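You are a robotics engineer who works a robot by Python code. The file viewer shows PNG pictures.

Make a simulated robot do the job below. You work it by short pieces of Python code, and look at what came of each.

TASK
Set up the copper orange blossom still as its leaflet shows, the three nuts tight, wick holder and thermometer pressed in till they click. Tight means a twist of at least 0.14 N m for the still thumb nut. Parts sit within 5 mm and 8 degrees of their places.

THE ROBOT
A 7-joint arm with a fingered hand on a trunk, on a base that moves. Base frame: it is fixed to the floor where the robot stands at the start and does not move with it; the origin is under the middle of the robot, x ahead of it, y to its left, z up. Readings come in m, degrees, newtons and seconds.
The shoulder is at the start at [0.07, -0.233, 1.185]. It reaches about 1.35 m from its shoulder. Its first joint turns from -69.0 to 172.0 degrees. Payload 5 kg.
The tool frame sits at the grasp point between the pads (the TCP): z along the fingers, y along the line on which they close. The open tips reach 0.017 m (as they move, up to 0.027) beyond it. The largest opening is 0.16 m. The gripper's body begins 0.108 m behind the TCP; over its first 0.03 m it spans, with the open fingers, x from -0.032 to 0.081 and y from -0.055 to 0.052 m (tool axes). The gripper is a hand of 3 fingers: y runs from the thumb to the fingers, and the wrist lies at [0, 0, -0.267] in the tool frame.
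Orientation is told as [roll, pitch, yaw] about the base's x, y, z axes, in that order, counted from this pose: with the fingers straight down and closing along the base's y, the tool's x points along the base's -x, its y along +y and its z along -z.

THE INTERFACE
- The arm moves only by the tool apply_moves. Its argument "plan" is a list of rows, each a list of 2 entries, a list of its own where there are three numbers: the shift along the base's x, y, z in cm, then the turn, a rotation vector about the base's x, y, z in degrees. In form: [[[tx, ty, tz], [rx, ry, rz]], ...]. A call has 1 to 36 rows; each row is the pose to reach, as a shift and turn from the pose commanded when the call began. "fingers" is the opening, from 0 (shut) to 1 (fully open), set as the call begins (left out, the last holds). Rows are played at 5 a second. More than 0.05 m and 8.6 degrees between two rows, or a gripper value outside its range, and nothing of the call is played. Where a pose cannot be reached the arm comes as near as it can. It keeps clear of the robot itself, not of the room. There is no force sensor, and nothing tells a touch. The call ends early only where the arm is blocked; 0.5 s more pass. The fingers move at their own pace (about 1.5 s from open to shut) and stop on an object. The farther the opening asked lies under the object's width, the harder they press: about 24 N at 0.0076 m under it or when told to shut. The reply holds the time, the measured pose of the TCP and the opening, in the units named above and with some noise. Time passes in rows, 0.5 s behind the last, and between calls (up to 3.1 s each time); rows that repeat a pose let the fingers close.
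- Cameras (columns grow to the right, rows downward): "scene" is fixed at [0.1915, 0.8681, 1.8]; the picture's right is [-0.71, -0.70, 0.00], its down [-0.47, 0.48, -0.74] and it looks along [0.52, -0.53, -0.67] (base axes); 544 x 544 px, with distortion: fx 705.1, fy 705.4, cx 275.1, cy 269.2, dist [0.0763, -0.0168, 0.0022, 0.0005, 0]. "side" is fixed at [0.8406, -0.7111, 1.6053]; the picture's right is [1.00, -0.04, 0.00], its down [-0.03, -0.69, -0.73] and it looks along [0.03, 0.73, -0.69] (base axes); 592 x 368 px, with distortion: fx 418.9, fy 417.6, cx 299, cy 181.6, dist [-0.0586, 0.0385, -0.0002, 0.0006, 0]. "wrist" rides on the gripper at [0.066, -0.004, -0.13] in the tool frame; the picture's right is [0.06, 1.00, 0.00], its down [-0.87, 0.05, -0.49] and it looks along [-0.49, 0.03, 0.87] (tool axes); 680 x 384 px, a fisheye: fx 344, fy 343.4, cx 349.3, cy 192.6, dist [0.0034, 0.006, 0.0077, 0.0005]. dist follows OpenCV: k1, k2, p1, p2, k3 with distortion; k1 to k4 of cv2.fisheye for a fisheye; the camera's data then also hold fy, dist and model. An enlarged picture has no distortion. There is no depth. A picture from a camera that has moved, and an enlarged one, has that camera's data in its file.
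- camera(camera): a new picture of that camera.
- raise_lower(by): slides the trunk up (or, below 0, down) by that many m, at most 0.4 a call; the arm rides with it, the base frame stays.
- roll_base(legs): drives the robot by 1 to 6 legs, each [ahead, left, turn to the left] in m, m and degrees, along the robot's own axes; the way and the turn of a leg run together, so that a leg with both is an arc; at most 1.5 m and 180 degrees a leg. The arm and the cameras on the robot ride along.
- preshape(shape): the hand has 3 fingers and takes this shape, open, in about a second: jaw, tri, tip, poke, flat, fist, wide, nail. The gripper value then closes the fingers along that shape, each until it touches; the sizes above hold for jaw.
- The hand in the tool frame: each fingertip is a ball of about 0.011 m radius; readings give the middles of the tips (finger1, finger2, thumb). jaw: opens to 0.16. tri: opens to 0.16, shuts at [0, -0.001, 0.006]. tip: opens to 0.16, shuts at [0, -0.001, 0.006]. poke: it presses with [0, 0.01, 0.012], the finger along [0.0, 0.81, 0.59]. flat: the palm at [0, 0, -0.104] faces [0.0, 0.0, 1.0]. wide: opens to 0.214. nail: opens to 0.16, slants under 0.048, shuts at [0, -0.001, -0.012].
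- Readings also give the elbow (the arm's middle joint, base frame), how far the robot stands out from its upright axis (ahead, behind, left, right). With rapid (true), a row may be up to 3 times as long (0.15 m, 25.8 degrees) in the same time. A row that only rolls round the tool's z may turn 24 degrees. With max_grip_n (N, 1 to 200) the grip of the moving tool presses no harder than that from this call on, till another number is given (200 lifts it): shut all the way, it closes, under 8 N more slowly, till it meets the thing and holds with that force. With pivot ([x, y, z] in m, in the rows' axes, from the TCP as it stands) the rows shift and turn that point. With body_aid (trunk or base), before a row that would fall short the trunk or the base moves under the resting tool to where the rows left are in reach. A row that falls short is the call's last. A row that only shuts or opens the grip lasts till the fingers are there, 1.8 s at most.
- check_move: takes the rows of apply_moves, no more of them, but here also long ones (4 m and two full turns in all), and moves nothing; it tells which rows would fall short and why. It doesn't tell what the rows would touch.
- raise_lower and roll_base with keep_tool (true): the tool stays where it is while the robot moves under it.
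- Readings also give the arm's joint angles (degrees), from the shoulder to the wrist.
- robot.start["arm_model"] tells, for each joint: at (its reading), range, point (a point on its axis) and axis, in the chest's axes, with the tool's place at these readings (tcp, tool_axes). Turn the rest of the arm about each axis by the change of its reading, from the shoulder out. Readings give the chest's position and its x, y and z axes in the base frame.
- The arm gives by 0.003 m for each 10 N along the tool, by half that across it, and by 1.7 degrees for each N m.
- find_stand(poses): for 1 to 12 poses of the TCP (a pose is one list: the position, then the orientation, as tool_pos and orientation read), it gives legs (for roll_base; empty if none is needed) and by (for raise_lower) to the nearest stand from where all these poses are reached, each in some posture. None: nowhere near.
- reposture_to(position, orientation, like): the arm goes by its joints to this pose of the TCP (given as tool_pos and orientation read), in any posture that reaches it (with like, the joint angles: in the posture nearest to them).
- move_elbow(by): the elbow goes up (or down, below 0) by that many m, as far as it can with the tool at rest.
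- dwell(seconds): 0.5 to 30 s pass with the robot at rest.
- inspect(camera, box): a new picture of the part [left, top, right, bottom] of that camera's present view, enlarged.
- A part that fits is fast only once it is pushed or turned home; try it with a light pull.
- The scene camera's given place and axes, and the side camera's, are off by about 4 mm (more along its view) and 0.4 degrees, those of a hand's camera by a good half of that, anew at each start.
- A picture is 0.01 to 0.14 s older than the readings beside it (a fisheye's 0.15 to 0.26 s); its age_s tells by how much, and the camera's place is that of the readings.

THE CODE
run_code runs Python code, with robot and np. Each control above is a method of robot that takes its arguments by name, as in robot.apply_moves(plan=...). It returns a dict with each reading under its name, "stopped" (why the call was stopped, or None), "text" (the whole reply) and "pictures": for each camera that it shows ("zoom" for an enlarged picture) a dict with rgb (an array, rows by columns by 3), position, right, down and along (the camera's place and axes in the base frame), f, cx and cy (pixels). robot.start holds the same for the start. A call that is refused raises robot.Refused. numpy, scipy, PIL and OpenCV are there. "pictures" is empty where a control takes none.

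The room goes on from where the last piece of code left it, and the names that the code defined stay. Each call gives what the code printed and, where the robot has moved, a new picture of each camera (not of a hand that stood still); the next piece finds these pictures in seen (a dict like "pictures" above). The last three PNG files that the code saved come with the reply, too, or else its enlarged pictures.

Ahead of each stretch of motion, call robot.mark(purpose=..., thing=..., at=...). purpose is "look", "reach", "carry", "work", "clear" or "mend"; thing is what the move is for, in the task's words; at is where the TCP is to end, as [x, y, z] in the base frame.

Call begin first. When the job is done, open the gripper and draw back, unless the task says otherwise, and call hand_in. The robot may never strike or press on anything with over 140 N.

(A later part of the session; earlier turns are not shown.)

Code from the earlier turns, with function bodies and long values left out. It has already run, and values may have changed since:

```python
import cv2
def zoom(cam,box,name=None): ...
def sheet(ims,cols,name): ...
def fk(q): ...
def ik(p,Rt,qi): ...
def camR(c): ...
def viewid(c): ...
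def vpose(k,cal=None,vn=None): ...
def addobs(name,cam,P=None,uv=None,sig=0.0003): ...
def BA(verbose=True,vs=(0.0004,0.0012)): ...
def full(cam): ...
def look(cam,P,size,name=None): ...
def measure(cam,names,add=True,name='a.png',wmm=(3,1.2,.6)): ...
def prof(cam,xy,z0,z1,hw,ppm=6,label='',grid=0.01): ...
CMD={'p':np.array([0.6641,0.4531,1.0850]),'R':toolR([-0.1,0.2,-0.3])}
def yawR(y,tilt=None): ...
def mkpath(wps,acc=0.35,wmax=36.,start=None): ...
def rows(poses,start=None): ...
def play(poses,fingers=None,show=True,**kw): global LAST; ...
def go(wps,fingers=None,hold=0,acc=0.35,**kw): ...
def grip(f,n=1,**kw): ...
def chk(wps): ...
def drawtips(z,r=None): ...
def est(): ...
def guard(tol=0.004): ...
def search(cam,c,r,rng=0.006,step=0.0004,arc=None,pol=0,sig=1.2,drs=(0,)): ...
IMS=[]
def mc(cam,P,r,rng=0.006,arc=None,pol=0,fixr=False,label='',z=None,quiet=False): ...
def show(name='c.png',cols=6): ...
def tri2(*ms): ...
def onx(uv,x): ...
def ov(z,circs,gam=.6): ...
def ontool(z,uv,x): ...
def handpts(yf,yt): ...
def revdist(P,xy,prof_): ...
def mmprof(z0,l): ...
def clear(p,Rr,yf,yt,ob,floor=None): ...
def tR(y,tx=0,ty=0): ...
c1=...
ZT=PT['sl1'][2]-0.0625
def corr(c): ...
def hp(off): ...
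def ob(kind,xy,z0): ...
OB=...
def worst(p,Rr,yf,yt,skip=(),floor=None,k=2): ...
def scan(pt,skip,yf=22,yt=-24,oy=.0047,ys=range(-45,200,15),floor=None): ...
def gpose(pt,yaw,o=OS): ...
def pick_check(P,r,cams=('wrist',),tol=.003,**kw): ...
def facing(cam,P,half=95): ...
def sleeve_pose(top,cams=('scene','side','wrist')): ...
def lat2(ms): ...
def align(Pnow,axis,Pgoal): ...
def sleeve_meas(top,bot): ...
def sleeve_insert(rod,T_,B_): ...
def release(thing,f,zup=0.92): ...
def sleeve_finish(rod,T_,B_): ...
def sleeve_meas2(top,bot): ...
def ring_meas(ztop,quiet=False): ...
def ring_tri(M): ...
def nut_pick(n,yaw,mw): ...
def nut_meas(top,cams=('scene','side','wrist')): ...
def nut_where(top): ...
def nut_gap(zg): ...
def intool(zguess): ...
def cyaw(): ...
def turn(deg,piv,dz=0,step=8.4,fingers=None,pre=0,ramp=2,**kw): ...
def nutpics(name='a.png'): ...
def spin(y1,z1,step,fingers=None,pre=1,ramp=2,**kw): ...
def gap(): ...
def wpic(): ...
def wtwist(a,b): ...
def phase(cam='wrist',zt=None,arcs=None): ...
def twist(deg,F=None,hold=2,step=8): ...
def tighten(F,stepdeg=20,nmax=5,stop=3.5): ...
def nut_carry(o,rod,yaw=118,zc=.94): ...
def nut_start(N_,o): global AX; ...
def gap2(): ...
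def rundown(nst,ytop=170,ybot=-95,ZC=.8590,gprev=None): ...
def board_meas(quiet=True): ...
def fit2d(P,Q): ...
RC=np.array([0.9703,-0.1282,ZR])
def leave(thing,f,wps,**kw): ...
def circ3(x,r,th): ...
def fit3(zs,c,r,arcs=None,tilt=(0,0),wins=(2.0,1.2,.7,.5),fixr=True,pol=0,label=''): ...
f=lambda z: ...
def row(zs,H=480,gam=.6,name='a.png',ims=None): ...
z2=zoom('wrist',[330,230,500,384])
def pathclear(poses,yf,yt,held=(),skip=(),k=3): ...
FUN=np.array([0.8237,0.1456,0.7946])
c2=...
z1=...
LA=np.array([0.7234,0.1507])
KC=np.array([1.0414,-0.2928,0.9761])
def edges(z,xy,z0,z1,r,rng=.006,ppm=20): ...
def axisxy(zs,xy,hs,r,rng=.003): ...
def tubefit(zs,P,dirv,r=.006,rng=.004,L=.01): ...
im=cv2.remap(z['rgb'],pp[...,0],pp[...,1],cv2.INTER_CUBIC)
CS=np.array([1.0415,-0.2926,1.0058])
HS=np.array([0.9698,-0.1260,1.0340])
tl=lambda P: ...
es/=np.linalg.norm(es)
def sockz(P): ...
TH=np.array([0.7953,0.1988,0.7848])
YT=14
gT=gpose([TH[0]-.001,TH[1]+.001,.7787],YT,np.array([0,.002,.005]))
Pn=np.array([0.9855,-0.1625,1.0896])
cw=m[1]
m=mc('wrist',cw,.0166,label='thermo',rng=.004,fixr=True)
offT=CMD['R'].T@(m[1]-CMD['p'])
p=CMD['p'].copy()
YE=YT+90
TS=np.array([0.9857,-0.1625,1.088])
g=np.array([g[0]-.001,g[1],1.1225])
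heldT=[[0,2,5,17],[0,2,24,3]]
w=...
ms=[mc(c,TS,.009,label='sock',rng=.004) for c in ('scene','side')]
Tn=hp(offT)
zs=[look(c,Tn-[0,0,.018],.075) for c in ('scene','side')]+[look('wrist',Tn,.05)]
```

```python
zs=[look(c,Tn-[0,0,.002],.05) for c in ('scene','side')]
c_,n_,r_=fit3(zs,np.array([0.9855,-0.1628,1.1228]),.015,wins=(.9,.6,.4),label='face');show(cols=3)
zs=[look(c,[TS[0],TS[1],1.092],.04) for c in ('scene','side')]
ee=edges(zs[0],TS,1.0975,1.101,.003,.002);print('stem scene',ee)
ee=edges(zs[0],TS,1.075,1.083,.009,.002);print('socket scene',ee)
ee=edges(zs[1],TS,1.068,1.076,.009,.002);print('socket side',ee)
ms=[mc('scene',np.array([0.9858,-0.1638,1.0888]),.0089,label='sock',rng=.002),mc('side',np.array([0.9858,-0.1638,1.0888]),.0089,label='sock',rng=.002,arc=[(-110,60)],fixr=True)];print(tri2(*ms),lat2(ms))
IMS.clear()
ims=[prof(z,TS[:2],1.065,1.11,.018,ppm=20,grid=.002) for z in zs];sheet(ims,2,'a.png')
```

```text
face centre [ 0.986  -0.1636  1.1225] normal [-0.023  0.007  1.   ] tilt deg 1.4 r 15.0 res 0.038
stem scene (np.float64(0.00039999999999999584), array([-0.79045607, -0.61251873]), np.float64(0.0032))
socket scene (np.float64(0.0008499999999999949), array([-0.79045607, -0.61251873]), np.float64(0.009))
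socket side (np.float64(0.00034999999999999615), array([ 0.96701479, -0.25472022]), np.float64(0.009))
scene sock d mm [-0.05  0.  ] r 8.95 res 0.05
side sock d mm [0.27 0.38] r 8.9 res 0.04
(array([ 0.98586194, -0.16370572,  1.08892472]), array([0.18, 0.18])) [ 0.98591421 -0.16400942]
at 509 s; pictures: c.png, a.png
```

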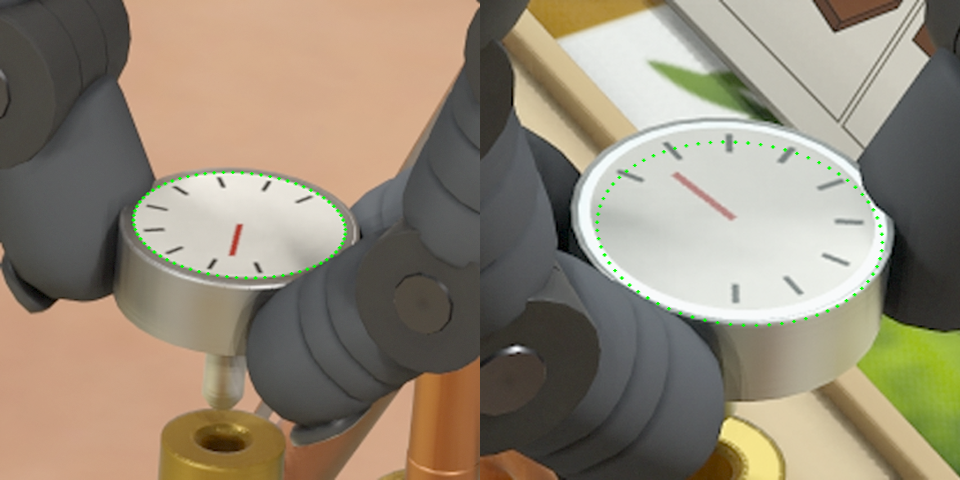

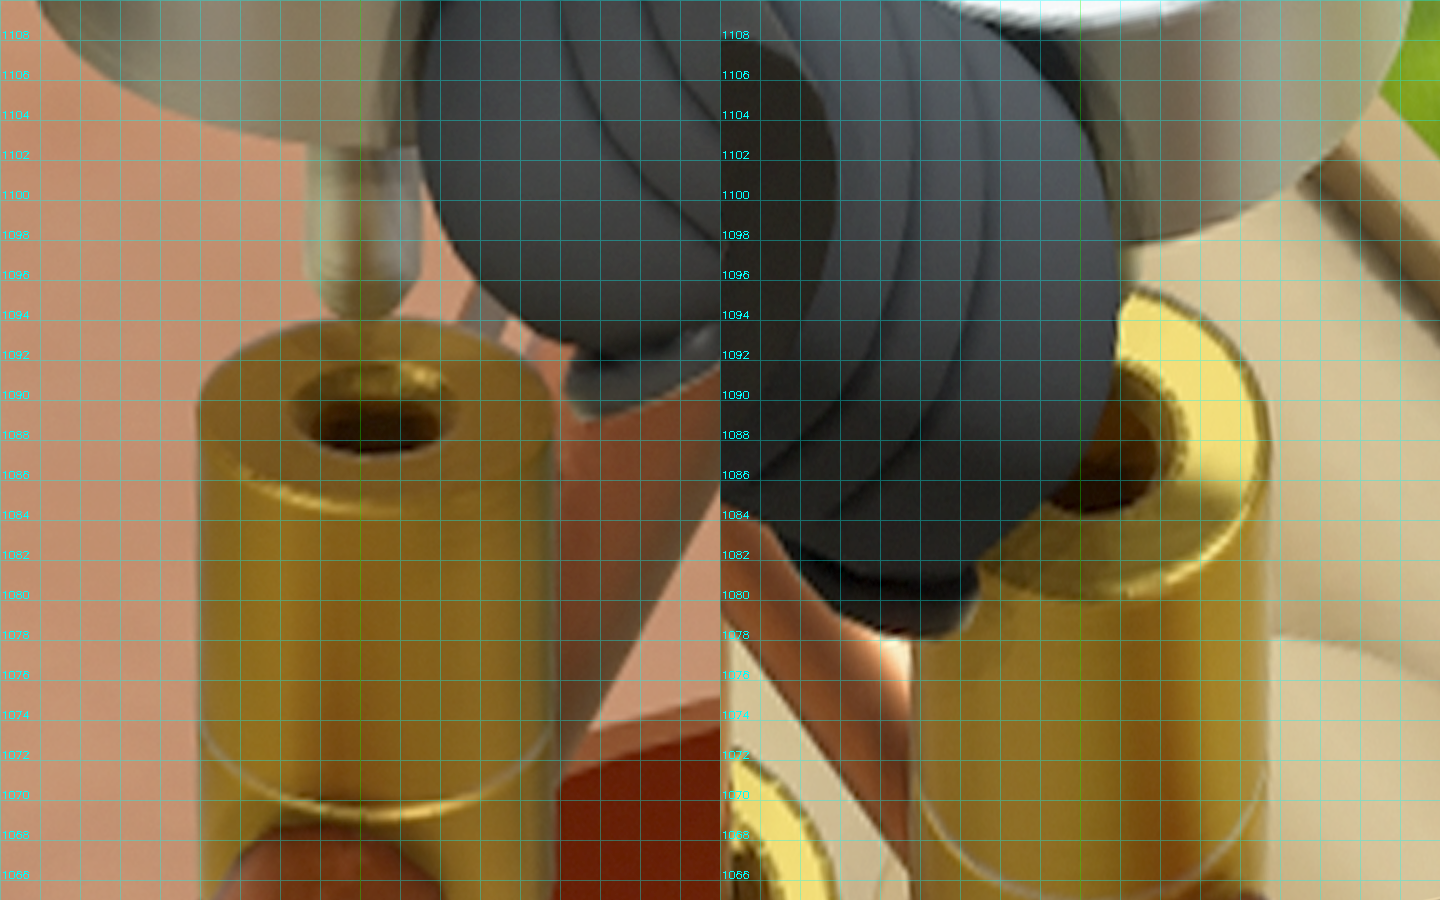

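```python
TS=np.array([0.9859,-0.1639,1.0888])
def tview(name='a.png',keep=[]):
    zs=[look(c,[TS[0],TS[1],1.085],.065) for c in ('scene','side')]
    ims=[prof(z,TS[:2],1.055,1.117,.024,ppm=13,grid=.005) for z in zs]
    z=look('scene',[TS[0],TS[1],1.10],.05);m=mc('scene',np.array([TS[0],TS[1],1.1015]),.015,rng=.006,z=z,quiet=True);IMS.clear()
    d=m[1]-z['position'];q=z['position']+d*((TS-z['position'])[:2]@d[:2])/(d[:2]@d[:2]);print('face',q.round(4),'r',round(m[2]*1e3,2))
    z=look('scene',HS+[0,0,.005],.05);ims.append(prof(z,HS[:2],1.005,1.067,.024,ppm=13,grid=.005))
    sheet(ims,3,name);return q
p=CMD['p'].copy()+[-.0002,-.0013,0]
robot.mark(purpose='work',thing='thermometer',at=[p[0],p[1],1.096])
go([([p[0],p[1],1.1205],None,.015,.001),([p[0],p[1],1.0965],None,.018)])
est()
tview()
```

```text
t 510.6 n 8 cmd [ 0.9865 -0.1639  1.0965] err mm [ 1.2 -2.   5.8] deg [0.19 0.05 0.1 ] open 0.0242 tips [[0.015, 0.0214, 0.0058], [-0.0149, 0.0232, 0.0055], [-0.0001, -0.0231, 0.0042]] q [139.3, 29.6, -134.0, 100.0, -67.9, 37.9, -42.9]
bias mm: reading [ 1.2 -2.   5.8] camera [ 1.9 -0.5  4.5]
face [ 0.9844 -0.1651  1.1028] r 15.21
at 511 s; pictures: scene, wrist, side, a.png
```

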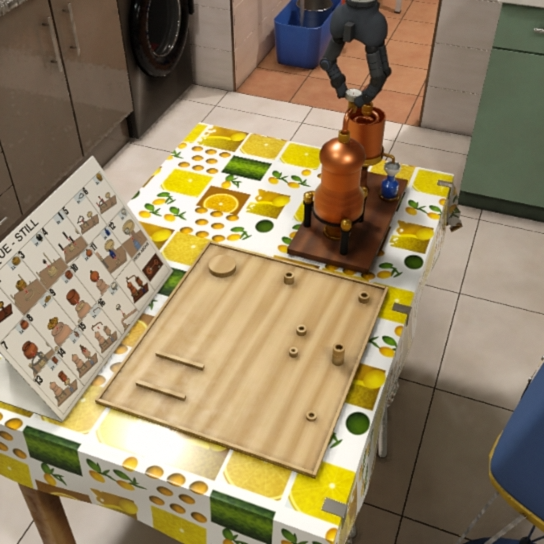

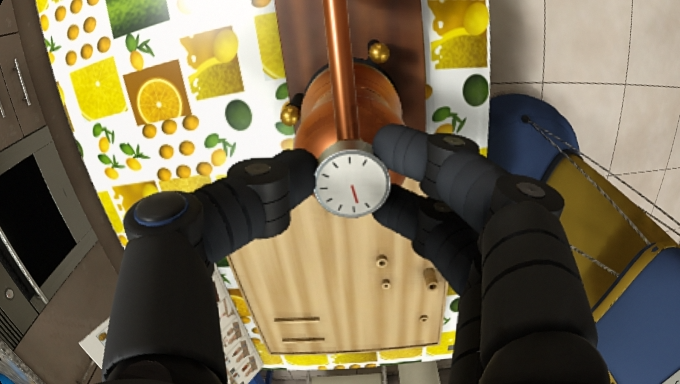

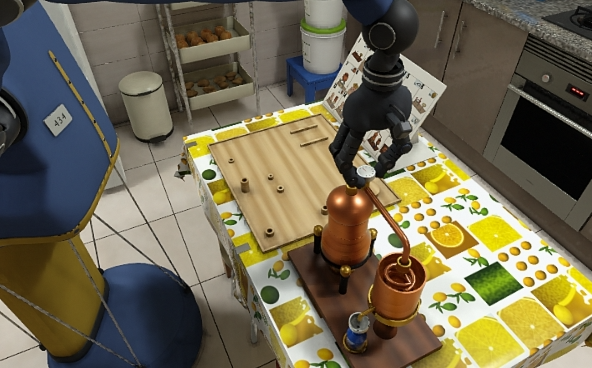

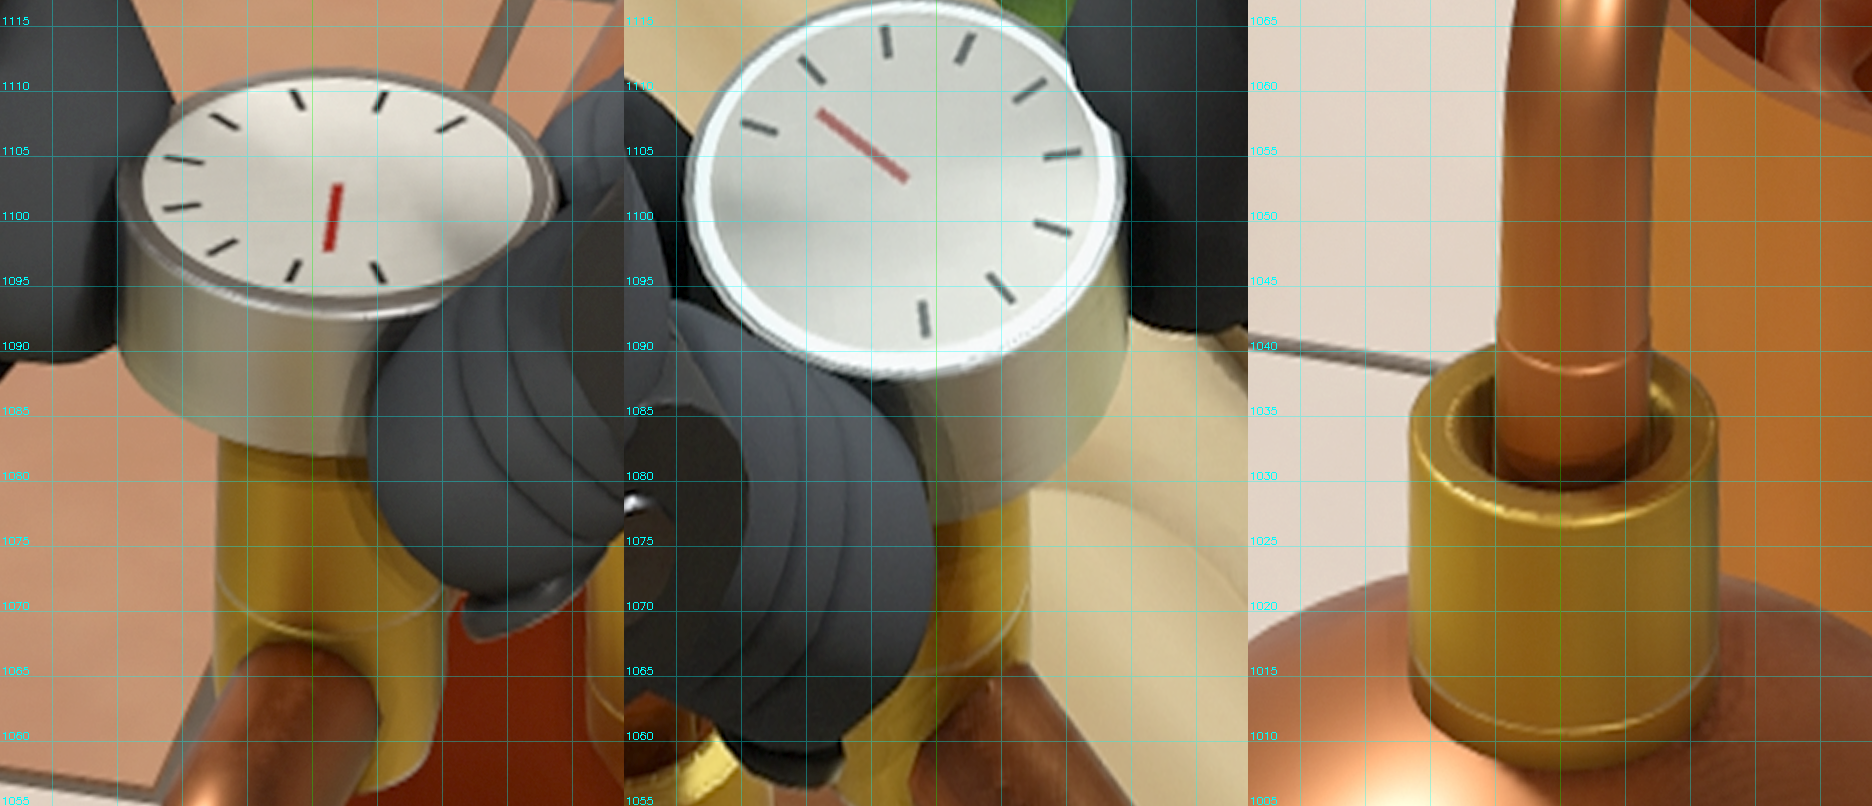

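```python
p=CMD['p'].copy()+[.0013,.0007,-.0035]
robot.mark(purpose='work',thing='thermometer',at=p.tolist())
go([(p,None,.012)])
est()
tview()
```

```text
t 511.3 n 2 cmd [ 0.9878 -0.1632  1.093 ] err mm [ 1.1 -0.8  8.9] deg [0.29 0.07 0.1 ] open 0.0247 tips [[0.015, 0.0214, 0.0058], [-0.0149, 0.0232, 0.0055], [-0.0001, -0.0231, 0.0042]] q [139.1, 29.5, -134.0, 99.7, -67.9, 38.0, -43.1]
bias mm: reading [ 1.1 -0.8  8.9] camera [0.7 0.2 6.9]
face [ 0.9856 -0.1642  1.1025] r 15.05
at 511 s; pictures: scene, wrist, side, a.png
```

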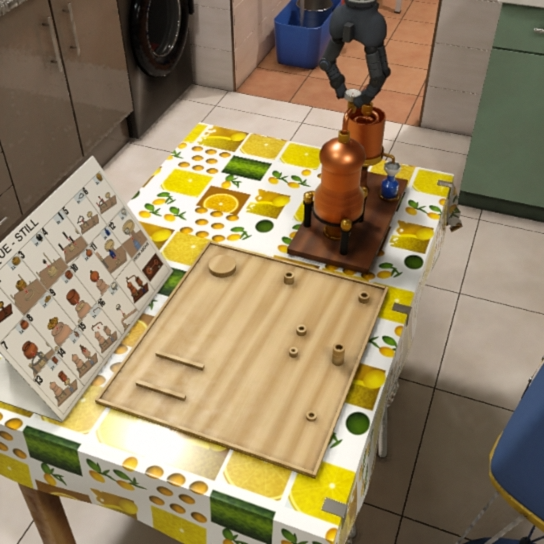

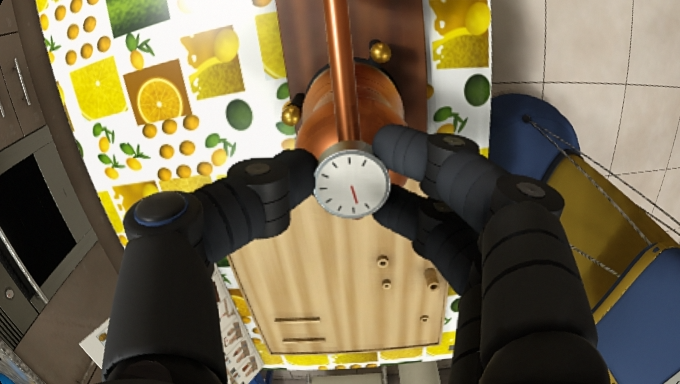

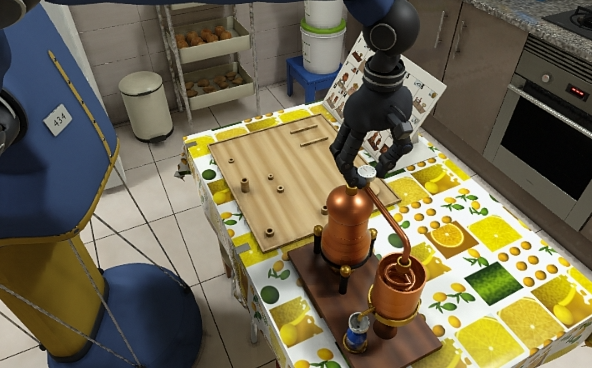

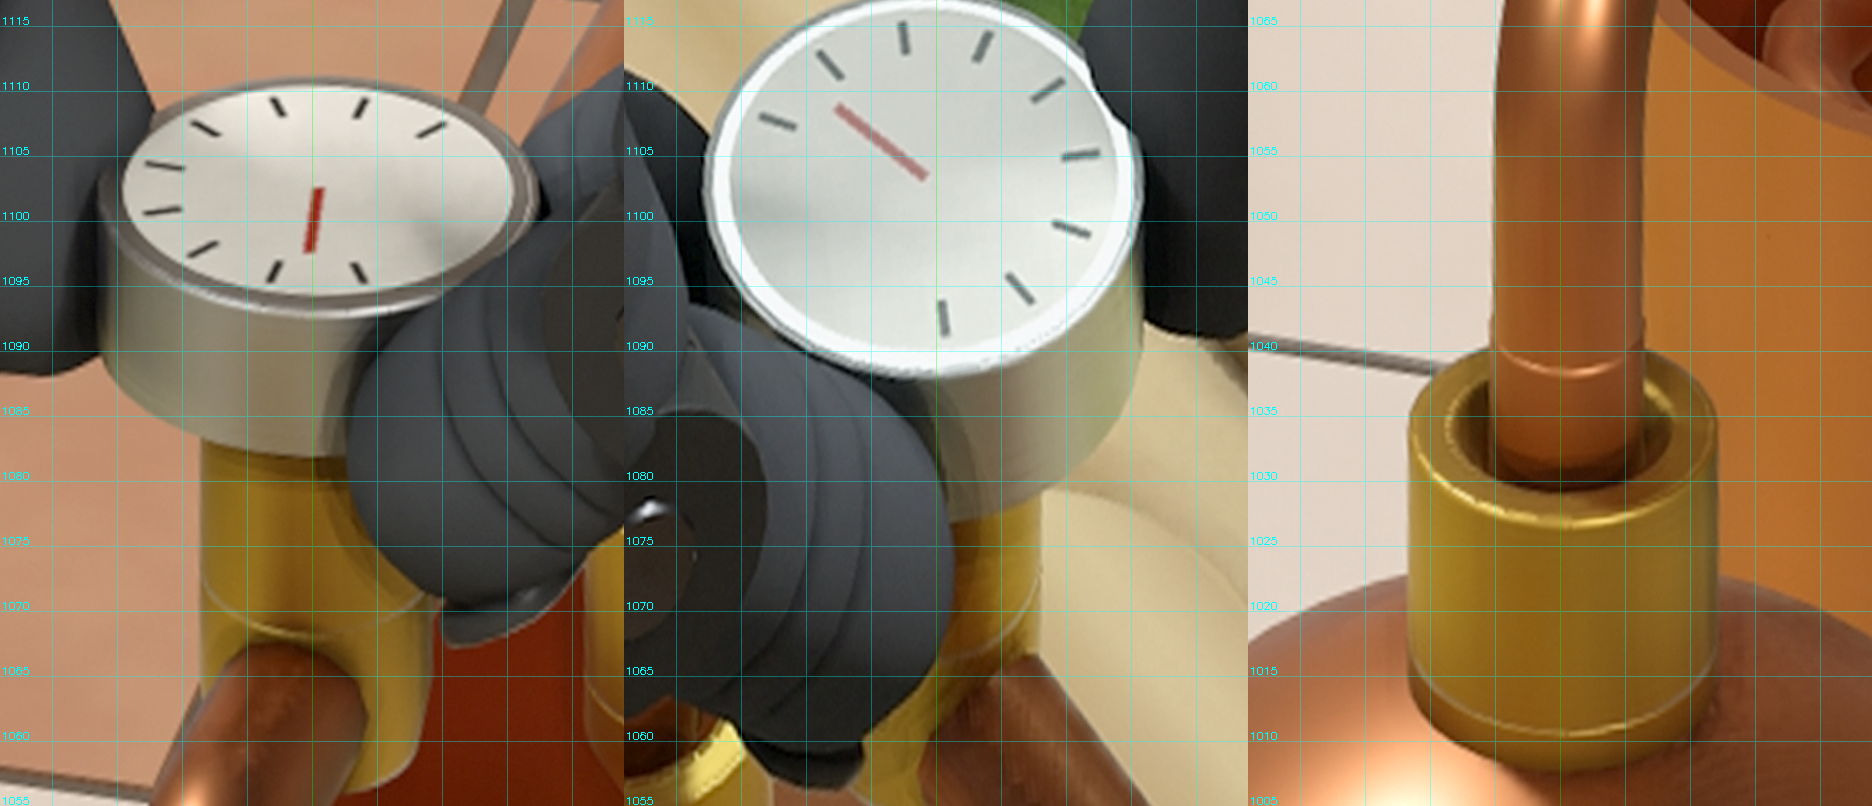

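```python
im=z1['rgb'][::-1,::-1];print(im.shape)
x0,y0=int((1035-950+280)/2.2),int(495/2.2)
c1=cv2.resize((255*(im[y0-40:y0+50,x0-55:x0+45]/255.)**.6).astype(np.uint8),None,fx=9,fy=9,interpolation=cv2.INTER_CUBIC)
im2=z2['rgb'][::-1,::-1];x1,y1=int((800+280)/2.2),int(1010/2.2)
c2=cv2.resize((255*(im2[y1-100:y1+125,x1-100:x1+80]/255.)**.6).astype(np.uint8),None,fx=3.6,fy=3.6,interpolation=cv2.INTER_CUBIC)
sheet([c1,c2],2,'a.png')
```

```text
Traceback (most recent call last):
  File "code156", line 1, in <module>
    im=z1['rgb'][::-1,::-1];print(im.shape)
       ~~^^^^^^^
TypeError: 'float' object is not subscriptable
at 511 s; pictures: none, as the robot has not moved
```

```python
za=zoom('scene',[118,268,150,304])
im2=z2['rgb'][::-1,::-1];x1,y1=int((800+280)/2.2),int(1010/2.2)
c2=cv2.resize((255*(im2[y1-100:y1+125,x1-100:x1+80]/255.)**.6).astype(np.uint8),None,fx=3.6,fy=3.6,interpolation=cv2.INTER_CUBIC)
sheet([cv2.resize((255*(za['rgb']/255.)**.7).astype(np.uint8),None,fx=1.5,fy=1.5,interpolation=cv2.INTER_CUBIC),c2],2,'a.png')
```

```text
at 511 s; pictures: a.png
```

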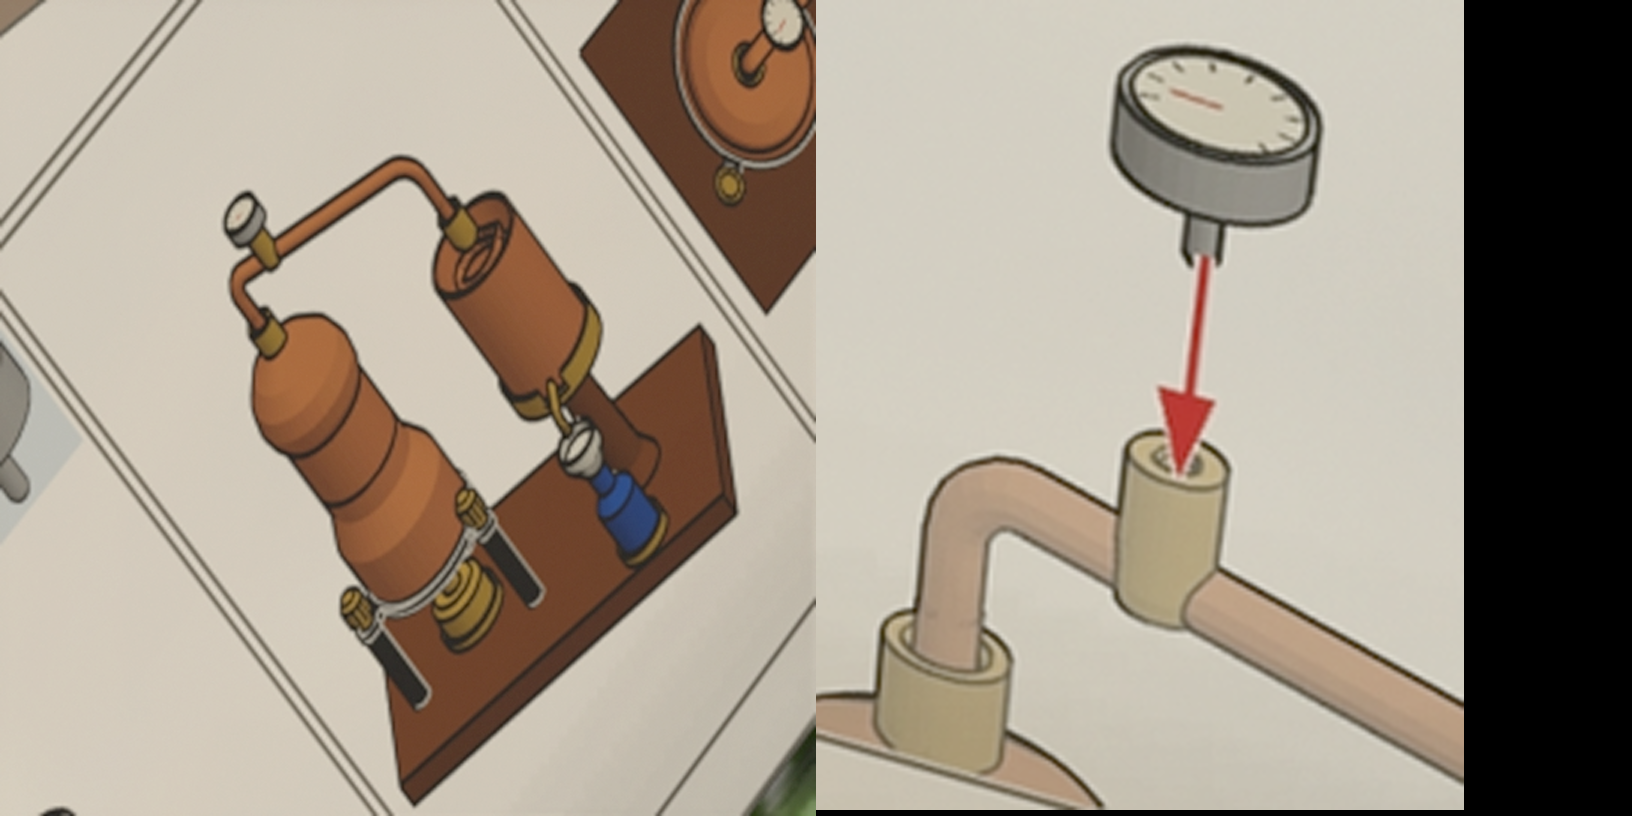

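```python
p=CMD['p'].copy()
robot.mark(purpose='work',thing='thermometer',at=[p[0]-.0006,p[1]-.0004,1.1058])
go([([p[0]-.0006,p[1]-.0004,1.1058],None,.015)])
est()
tview()
```

```text
t 512.8 n 5 cmd [ 0.9872 -0.1636  1.1058] err mm [ 0.7 -2.1  0.1] deg [0.27 0.17 0.1 ] open 0.0239 tips [[0.015, 0.0214, 0.0058], [-0.0149, 0.0232, 0.0055], [-0.0001, -0.0231, 0.0042]] q [139.5, 29.6, -133.8, 99.7, -68.4, 38.4, -43.4]
bias mm: reading [ 0.7 -2.1  0.1] camera [ 1.6 -0.4 -1.1]
face [ 0.9855 -0.1642  1.1059] r 15.93
at 513 s; pictures: scene, wrist, side, a.png
```

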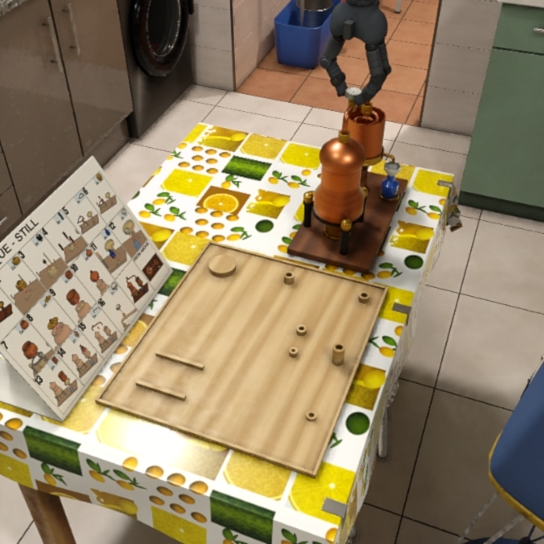

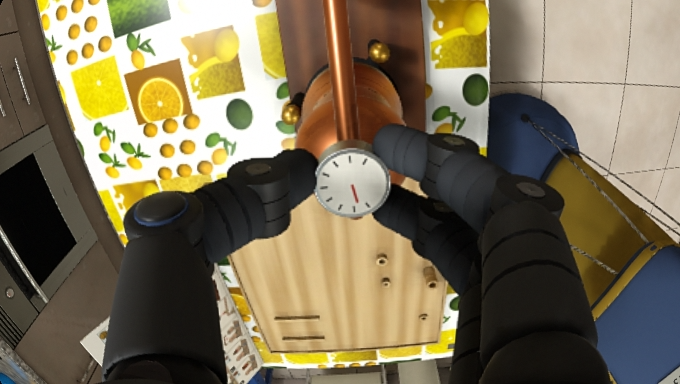

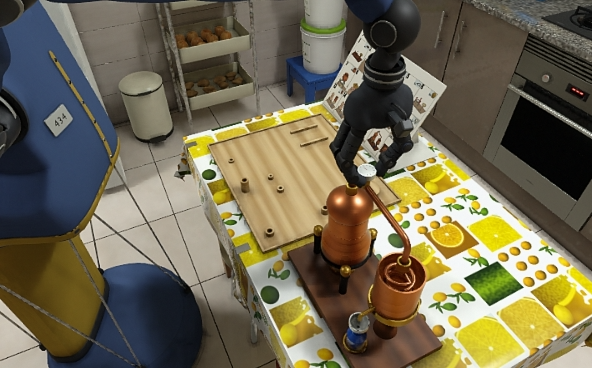

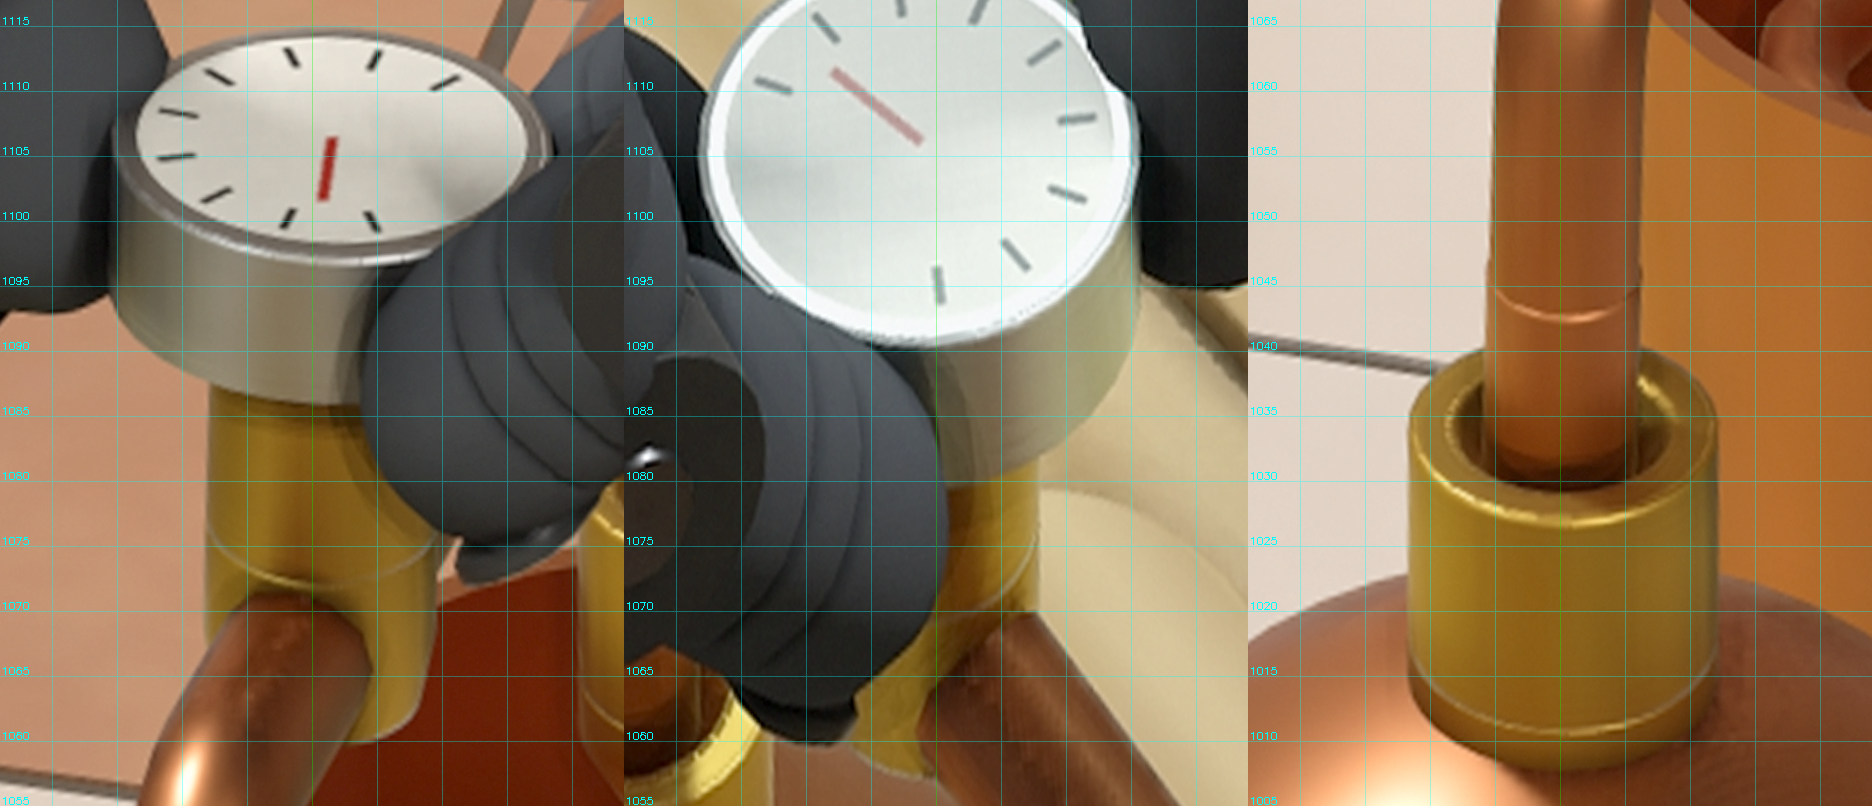

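```python
p=CMD['p'].copy()+[.0005,.0003,0]
robot.mark(purpose='work',thing='thermometer',at=[p[0],p[1],1.0992])
go([([p[0],p[1],1.0992],None,.015)])
est()
tview()
z=look('side',CS+[0,0,.01],.075);sheet([prof(z,CS[:2],CS[2]-.025,CS[2]+.04,.02,ppm=12,grid=.005)],1,'b.png')
```

```text
t 513.9 n 3 cmd [ 0.9877 -0.1633  1.0992] err mm [ 0.6 -1.3  3. ] deg [0.19 0.05 0.2 ] open 0.024 tips [[0.015, 0.0214, 0.0058], [-0.0149, 0.0232, 0.0055], [-0.0004, -0.0221, 0.0036]] q [139.1, 29.6, -133.8, 99.7, -68.2, 38.0, -43.3]
bias mm: reading [ 0.6 -1.3  3. ] camera [ 2.4 -0.8  1.2]
face [ 0.9855 -0.1642  1.1027] r 14.97
at 514 s; pictures: scene, wrist, side, a.png, b.png
```

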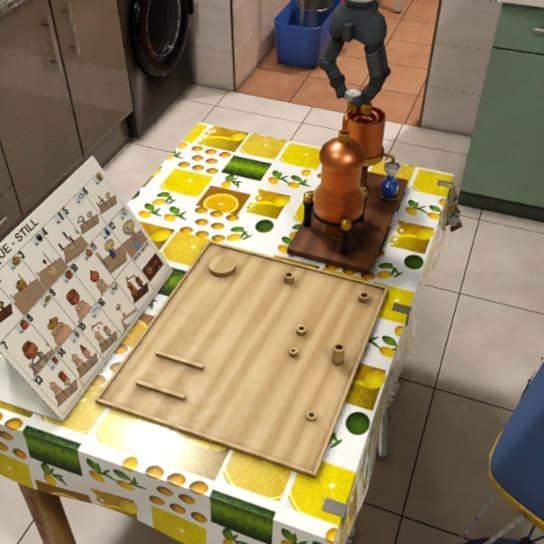

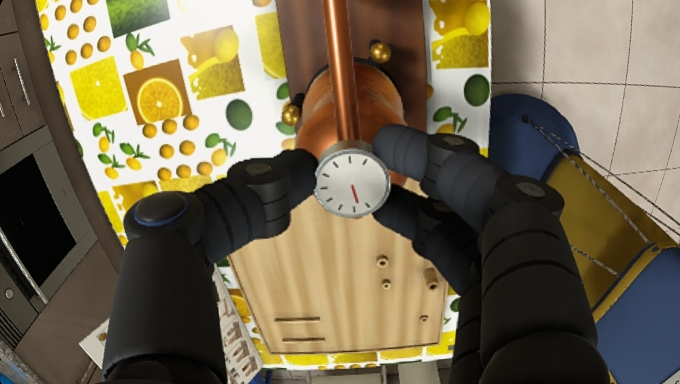

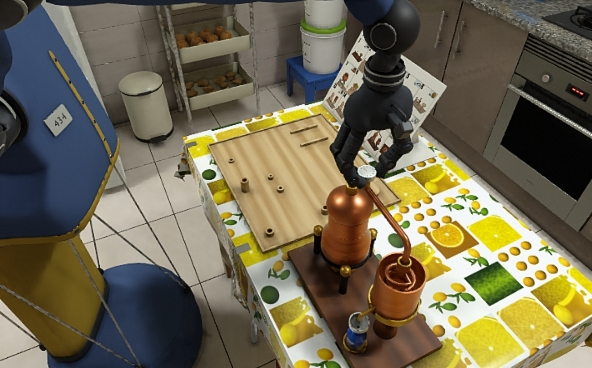

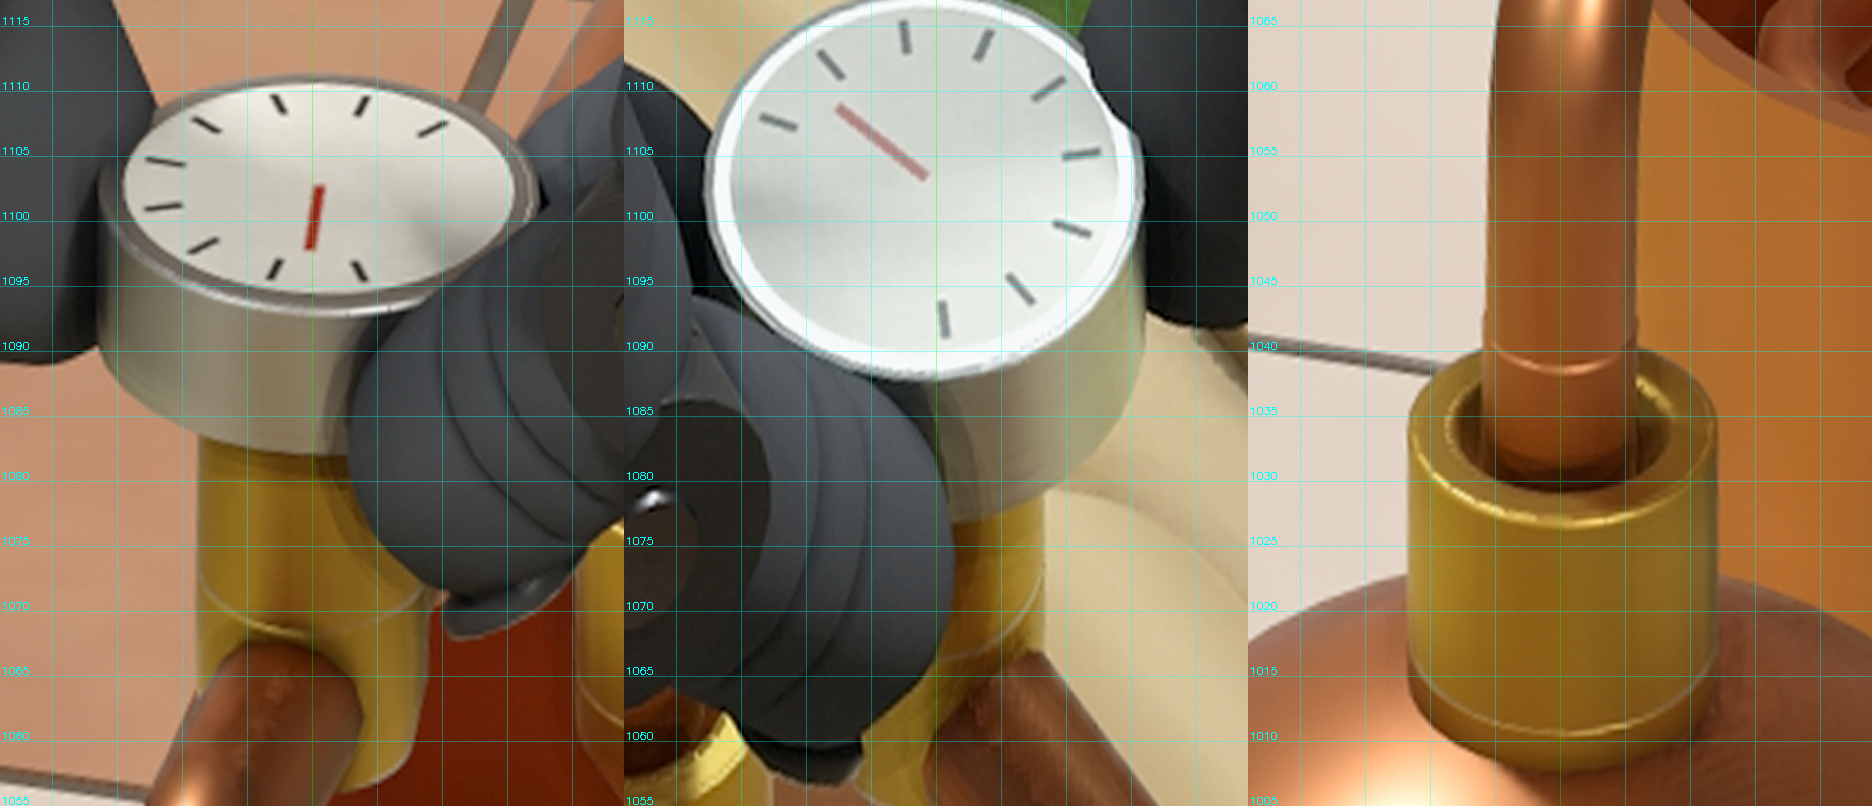

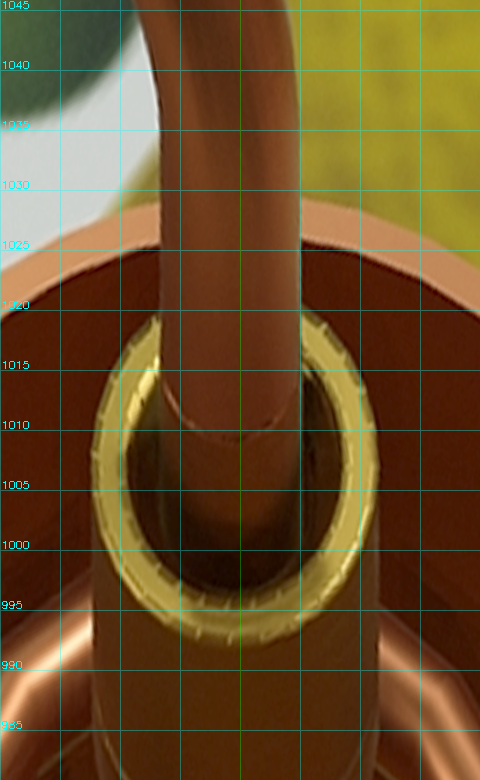

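```python
OB['thermo']=(TS[:2].copy(),[(0,1.091),(.0168,1.0911),(.0168,1.103),(0,1.10301)])
p=CMD['p'].copy()
release('thermometer',.34,1.16)
robot.mark(purpose='clear',thing='thermometer',at=[0.76,-0.17,1.17])
w=[([p[0],p[1],1.12],None,.08,.005),([p[0],p[1],1.17],None,.15,.035),([0.76,-0.17,1.17],None,.22)]
assert pathclear(mkpath(w),37,-39,k=3)>4
chk(w)
go(w,fingers=.6)
bm=board_meas();IMS.clear()
for nm,P,r,arcs in (('ring',RC,.058,100),('cooler',KC,.0438,None),('funnel',np.array([0.973,-0.3229,0.858]),.018,None),('helmet',HS,.0118,100),('coil',CS,.0119,100),('dial',np.array([0.9857,-0.1638,1.1026]),.015,None)):
    ms=[mc(c,P,r,label=nm,rng=.003,arc=None if arcs is None else facing(c,P,arcs),quiet=True) for c in ('scene','side')];q,e_=tri2(*ms);print(nm,q.round(4),'d mm',((q-P)*1e3).round(1),e_)
show()
za=look('scene',[1.0,-0.2,.93],.42);zb=look('side',[1.0,-0.2,.93],.42)
row([za,zb],900,.75)
```

```text
t 515.1 n 1 cmd [ 0.9877 -0.1633  1.0992] err mm [ 2.1 -0.8  0.4] deg [0.19 0.05 0.2 ] open 0.0537 tips [[0.0148, 0.037, 0.0063], [-0.0149, 0.0372, 0.0063], [0.0, -0.0398, 0.0048]] q [139.0, 29.6, -133.8, 99.9, -68.1, 37.8, -43.1]
path clearance [('thermo', 10.6), ('pipe4', 18.6), ('pipe2', 22.7)]
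every row is in reach
fingertips at the last pose, as now bent (base frame): [[0.729, -0.194, 1.164], [0.722, -0.165, 1.164], [0.799, -0.161, 1.165]]
t 517.7 n 11 cmd [ 0.76 -0.17  1.17] err mm [ 2.5  0.  -1. ] deg [0.1  0.02 0.2 ] open 0.0939 tips [[0.0143, 0.058, 0.006], [-0.0151, 0.0583, 0.0064], [0.0, -0.0605, 0.0052]] q [155.4, 41.9, -127.0, 126.7, -72.9, 42.9, -28.6]
rodL [-0.33  0.29  0.3 ] [0.06 0.06]
rodF [ 0.12 -0.07  0.03] [0.08 0.08]
rodR [-0.14 -0.13  0.23] [0.06 0.06]
scene bseat d mm [-0.1   0.14] r 24.98 res 0.08
side bseat d mm [-0.01 -0.11] r 24.96 res 0.06
bseat [ 0.01 -0.03 -0.15] [0. 0.]
scene stand d mm [ 0.82 -0.43] r 49.02 res 0.12
side stand d mm [-0.25  2.46] r 49.08 res 0.06
stand [-0.66  1.59  1.56] [0.02 0.02]
ring [ 0.9708 -0.1302  0.8363] d mm [ 0.5 -2.  -2. ] [1.11 1.11]
cooler [ 1.0414 -0.2928  0.9761] d mm [ 0. -0. -0.] [0.15 0.15]
funnel [ 0.973  -0.3229  0.858 ] d mm [0. 0. 0.] [0.01 0.01]
helmet [ 0.9698 -0.126   1.0342] d mm [ 0.  -0.   0.2] [0.01 0.01]
coil [ 1.0411 -0.2917  1.0058] d mm [-0.4  0.9  0. ] [0.29 0.29]
dial [ 0.9859 -0.163   1.1035] d mm [0.2 0.8 0.9] [0.27 0.27]
at 518 s; pictures: scene, wrist, side, c.png, a.png
```

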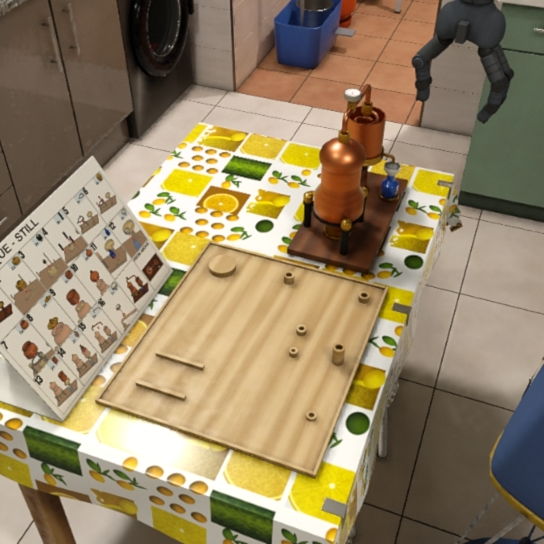

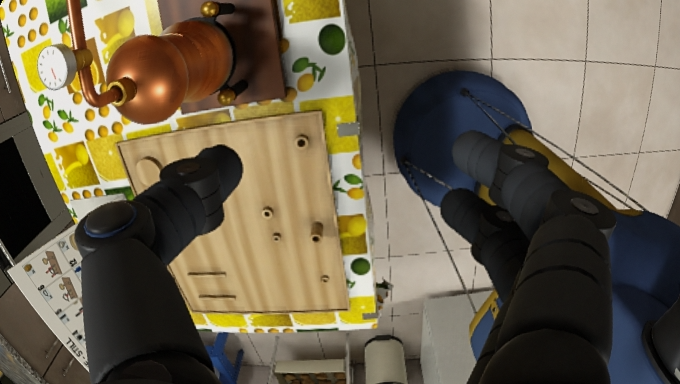

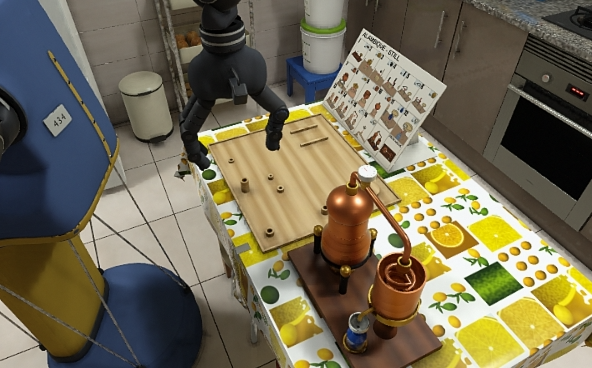

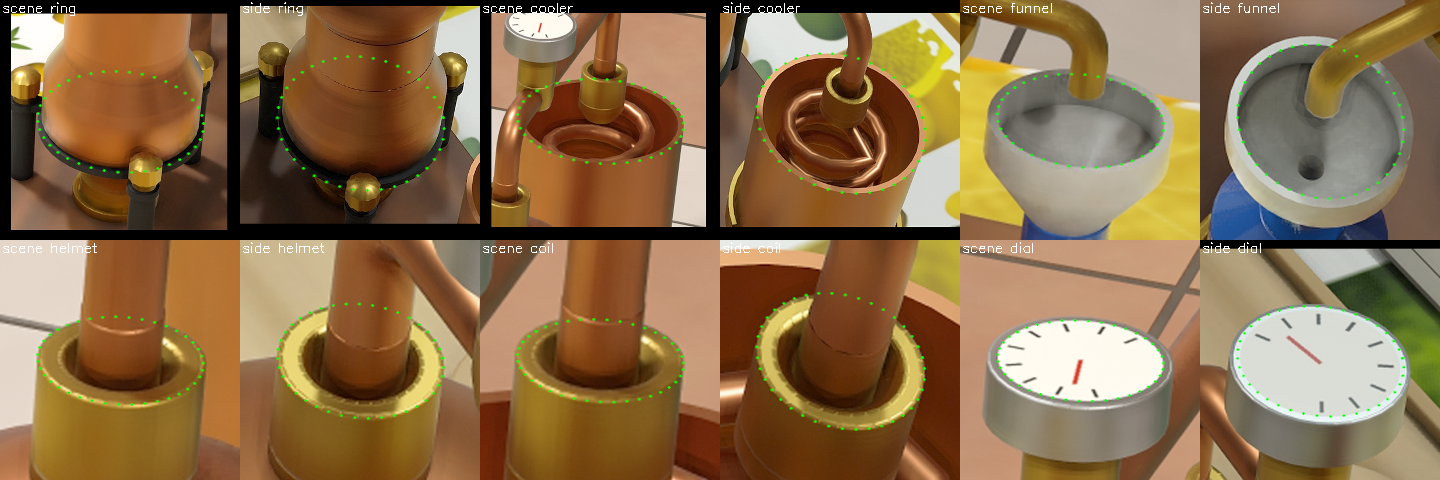

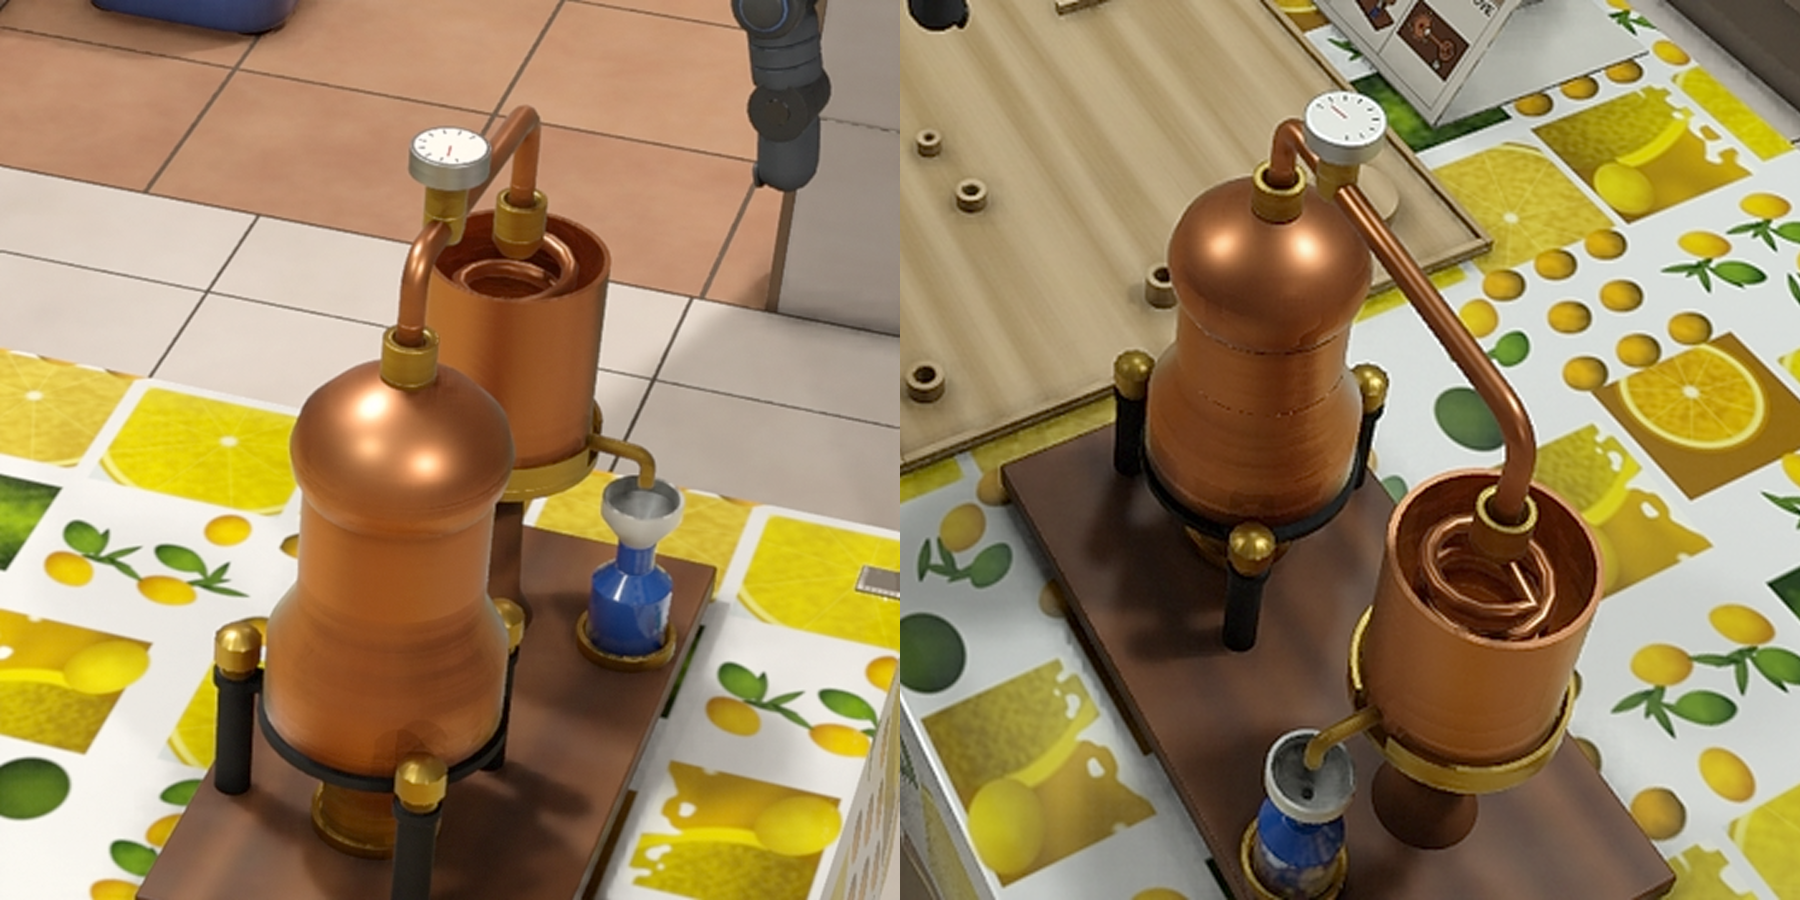

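Request:
hand_in()

```text
Handed in.
```

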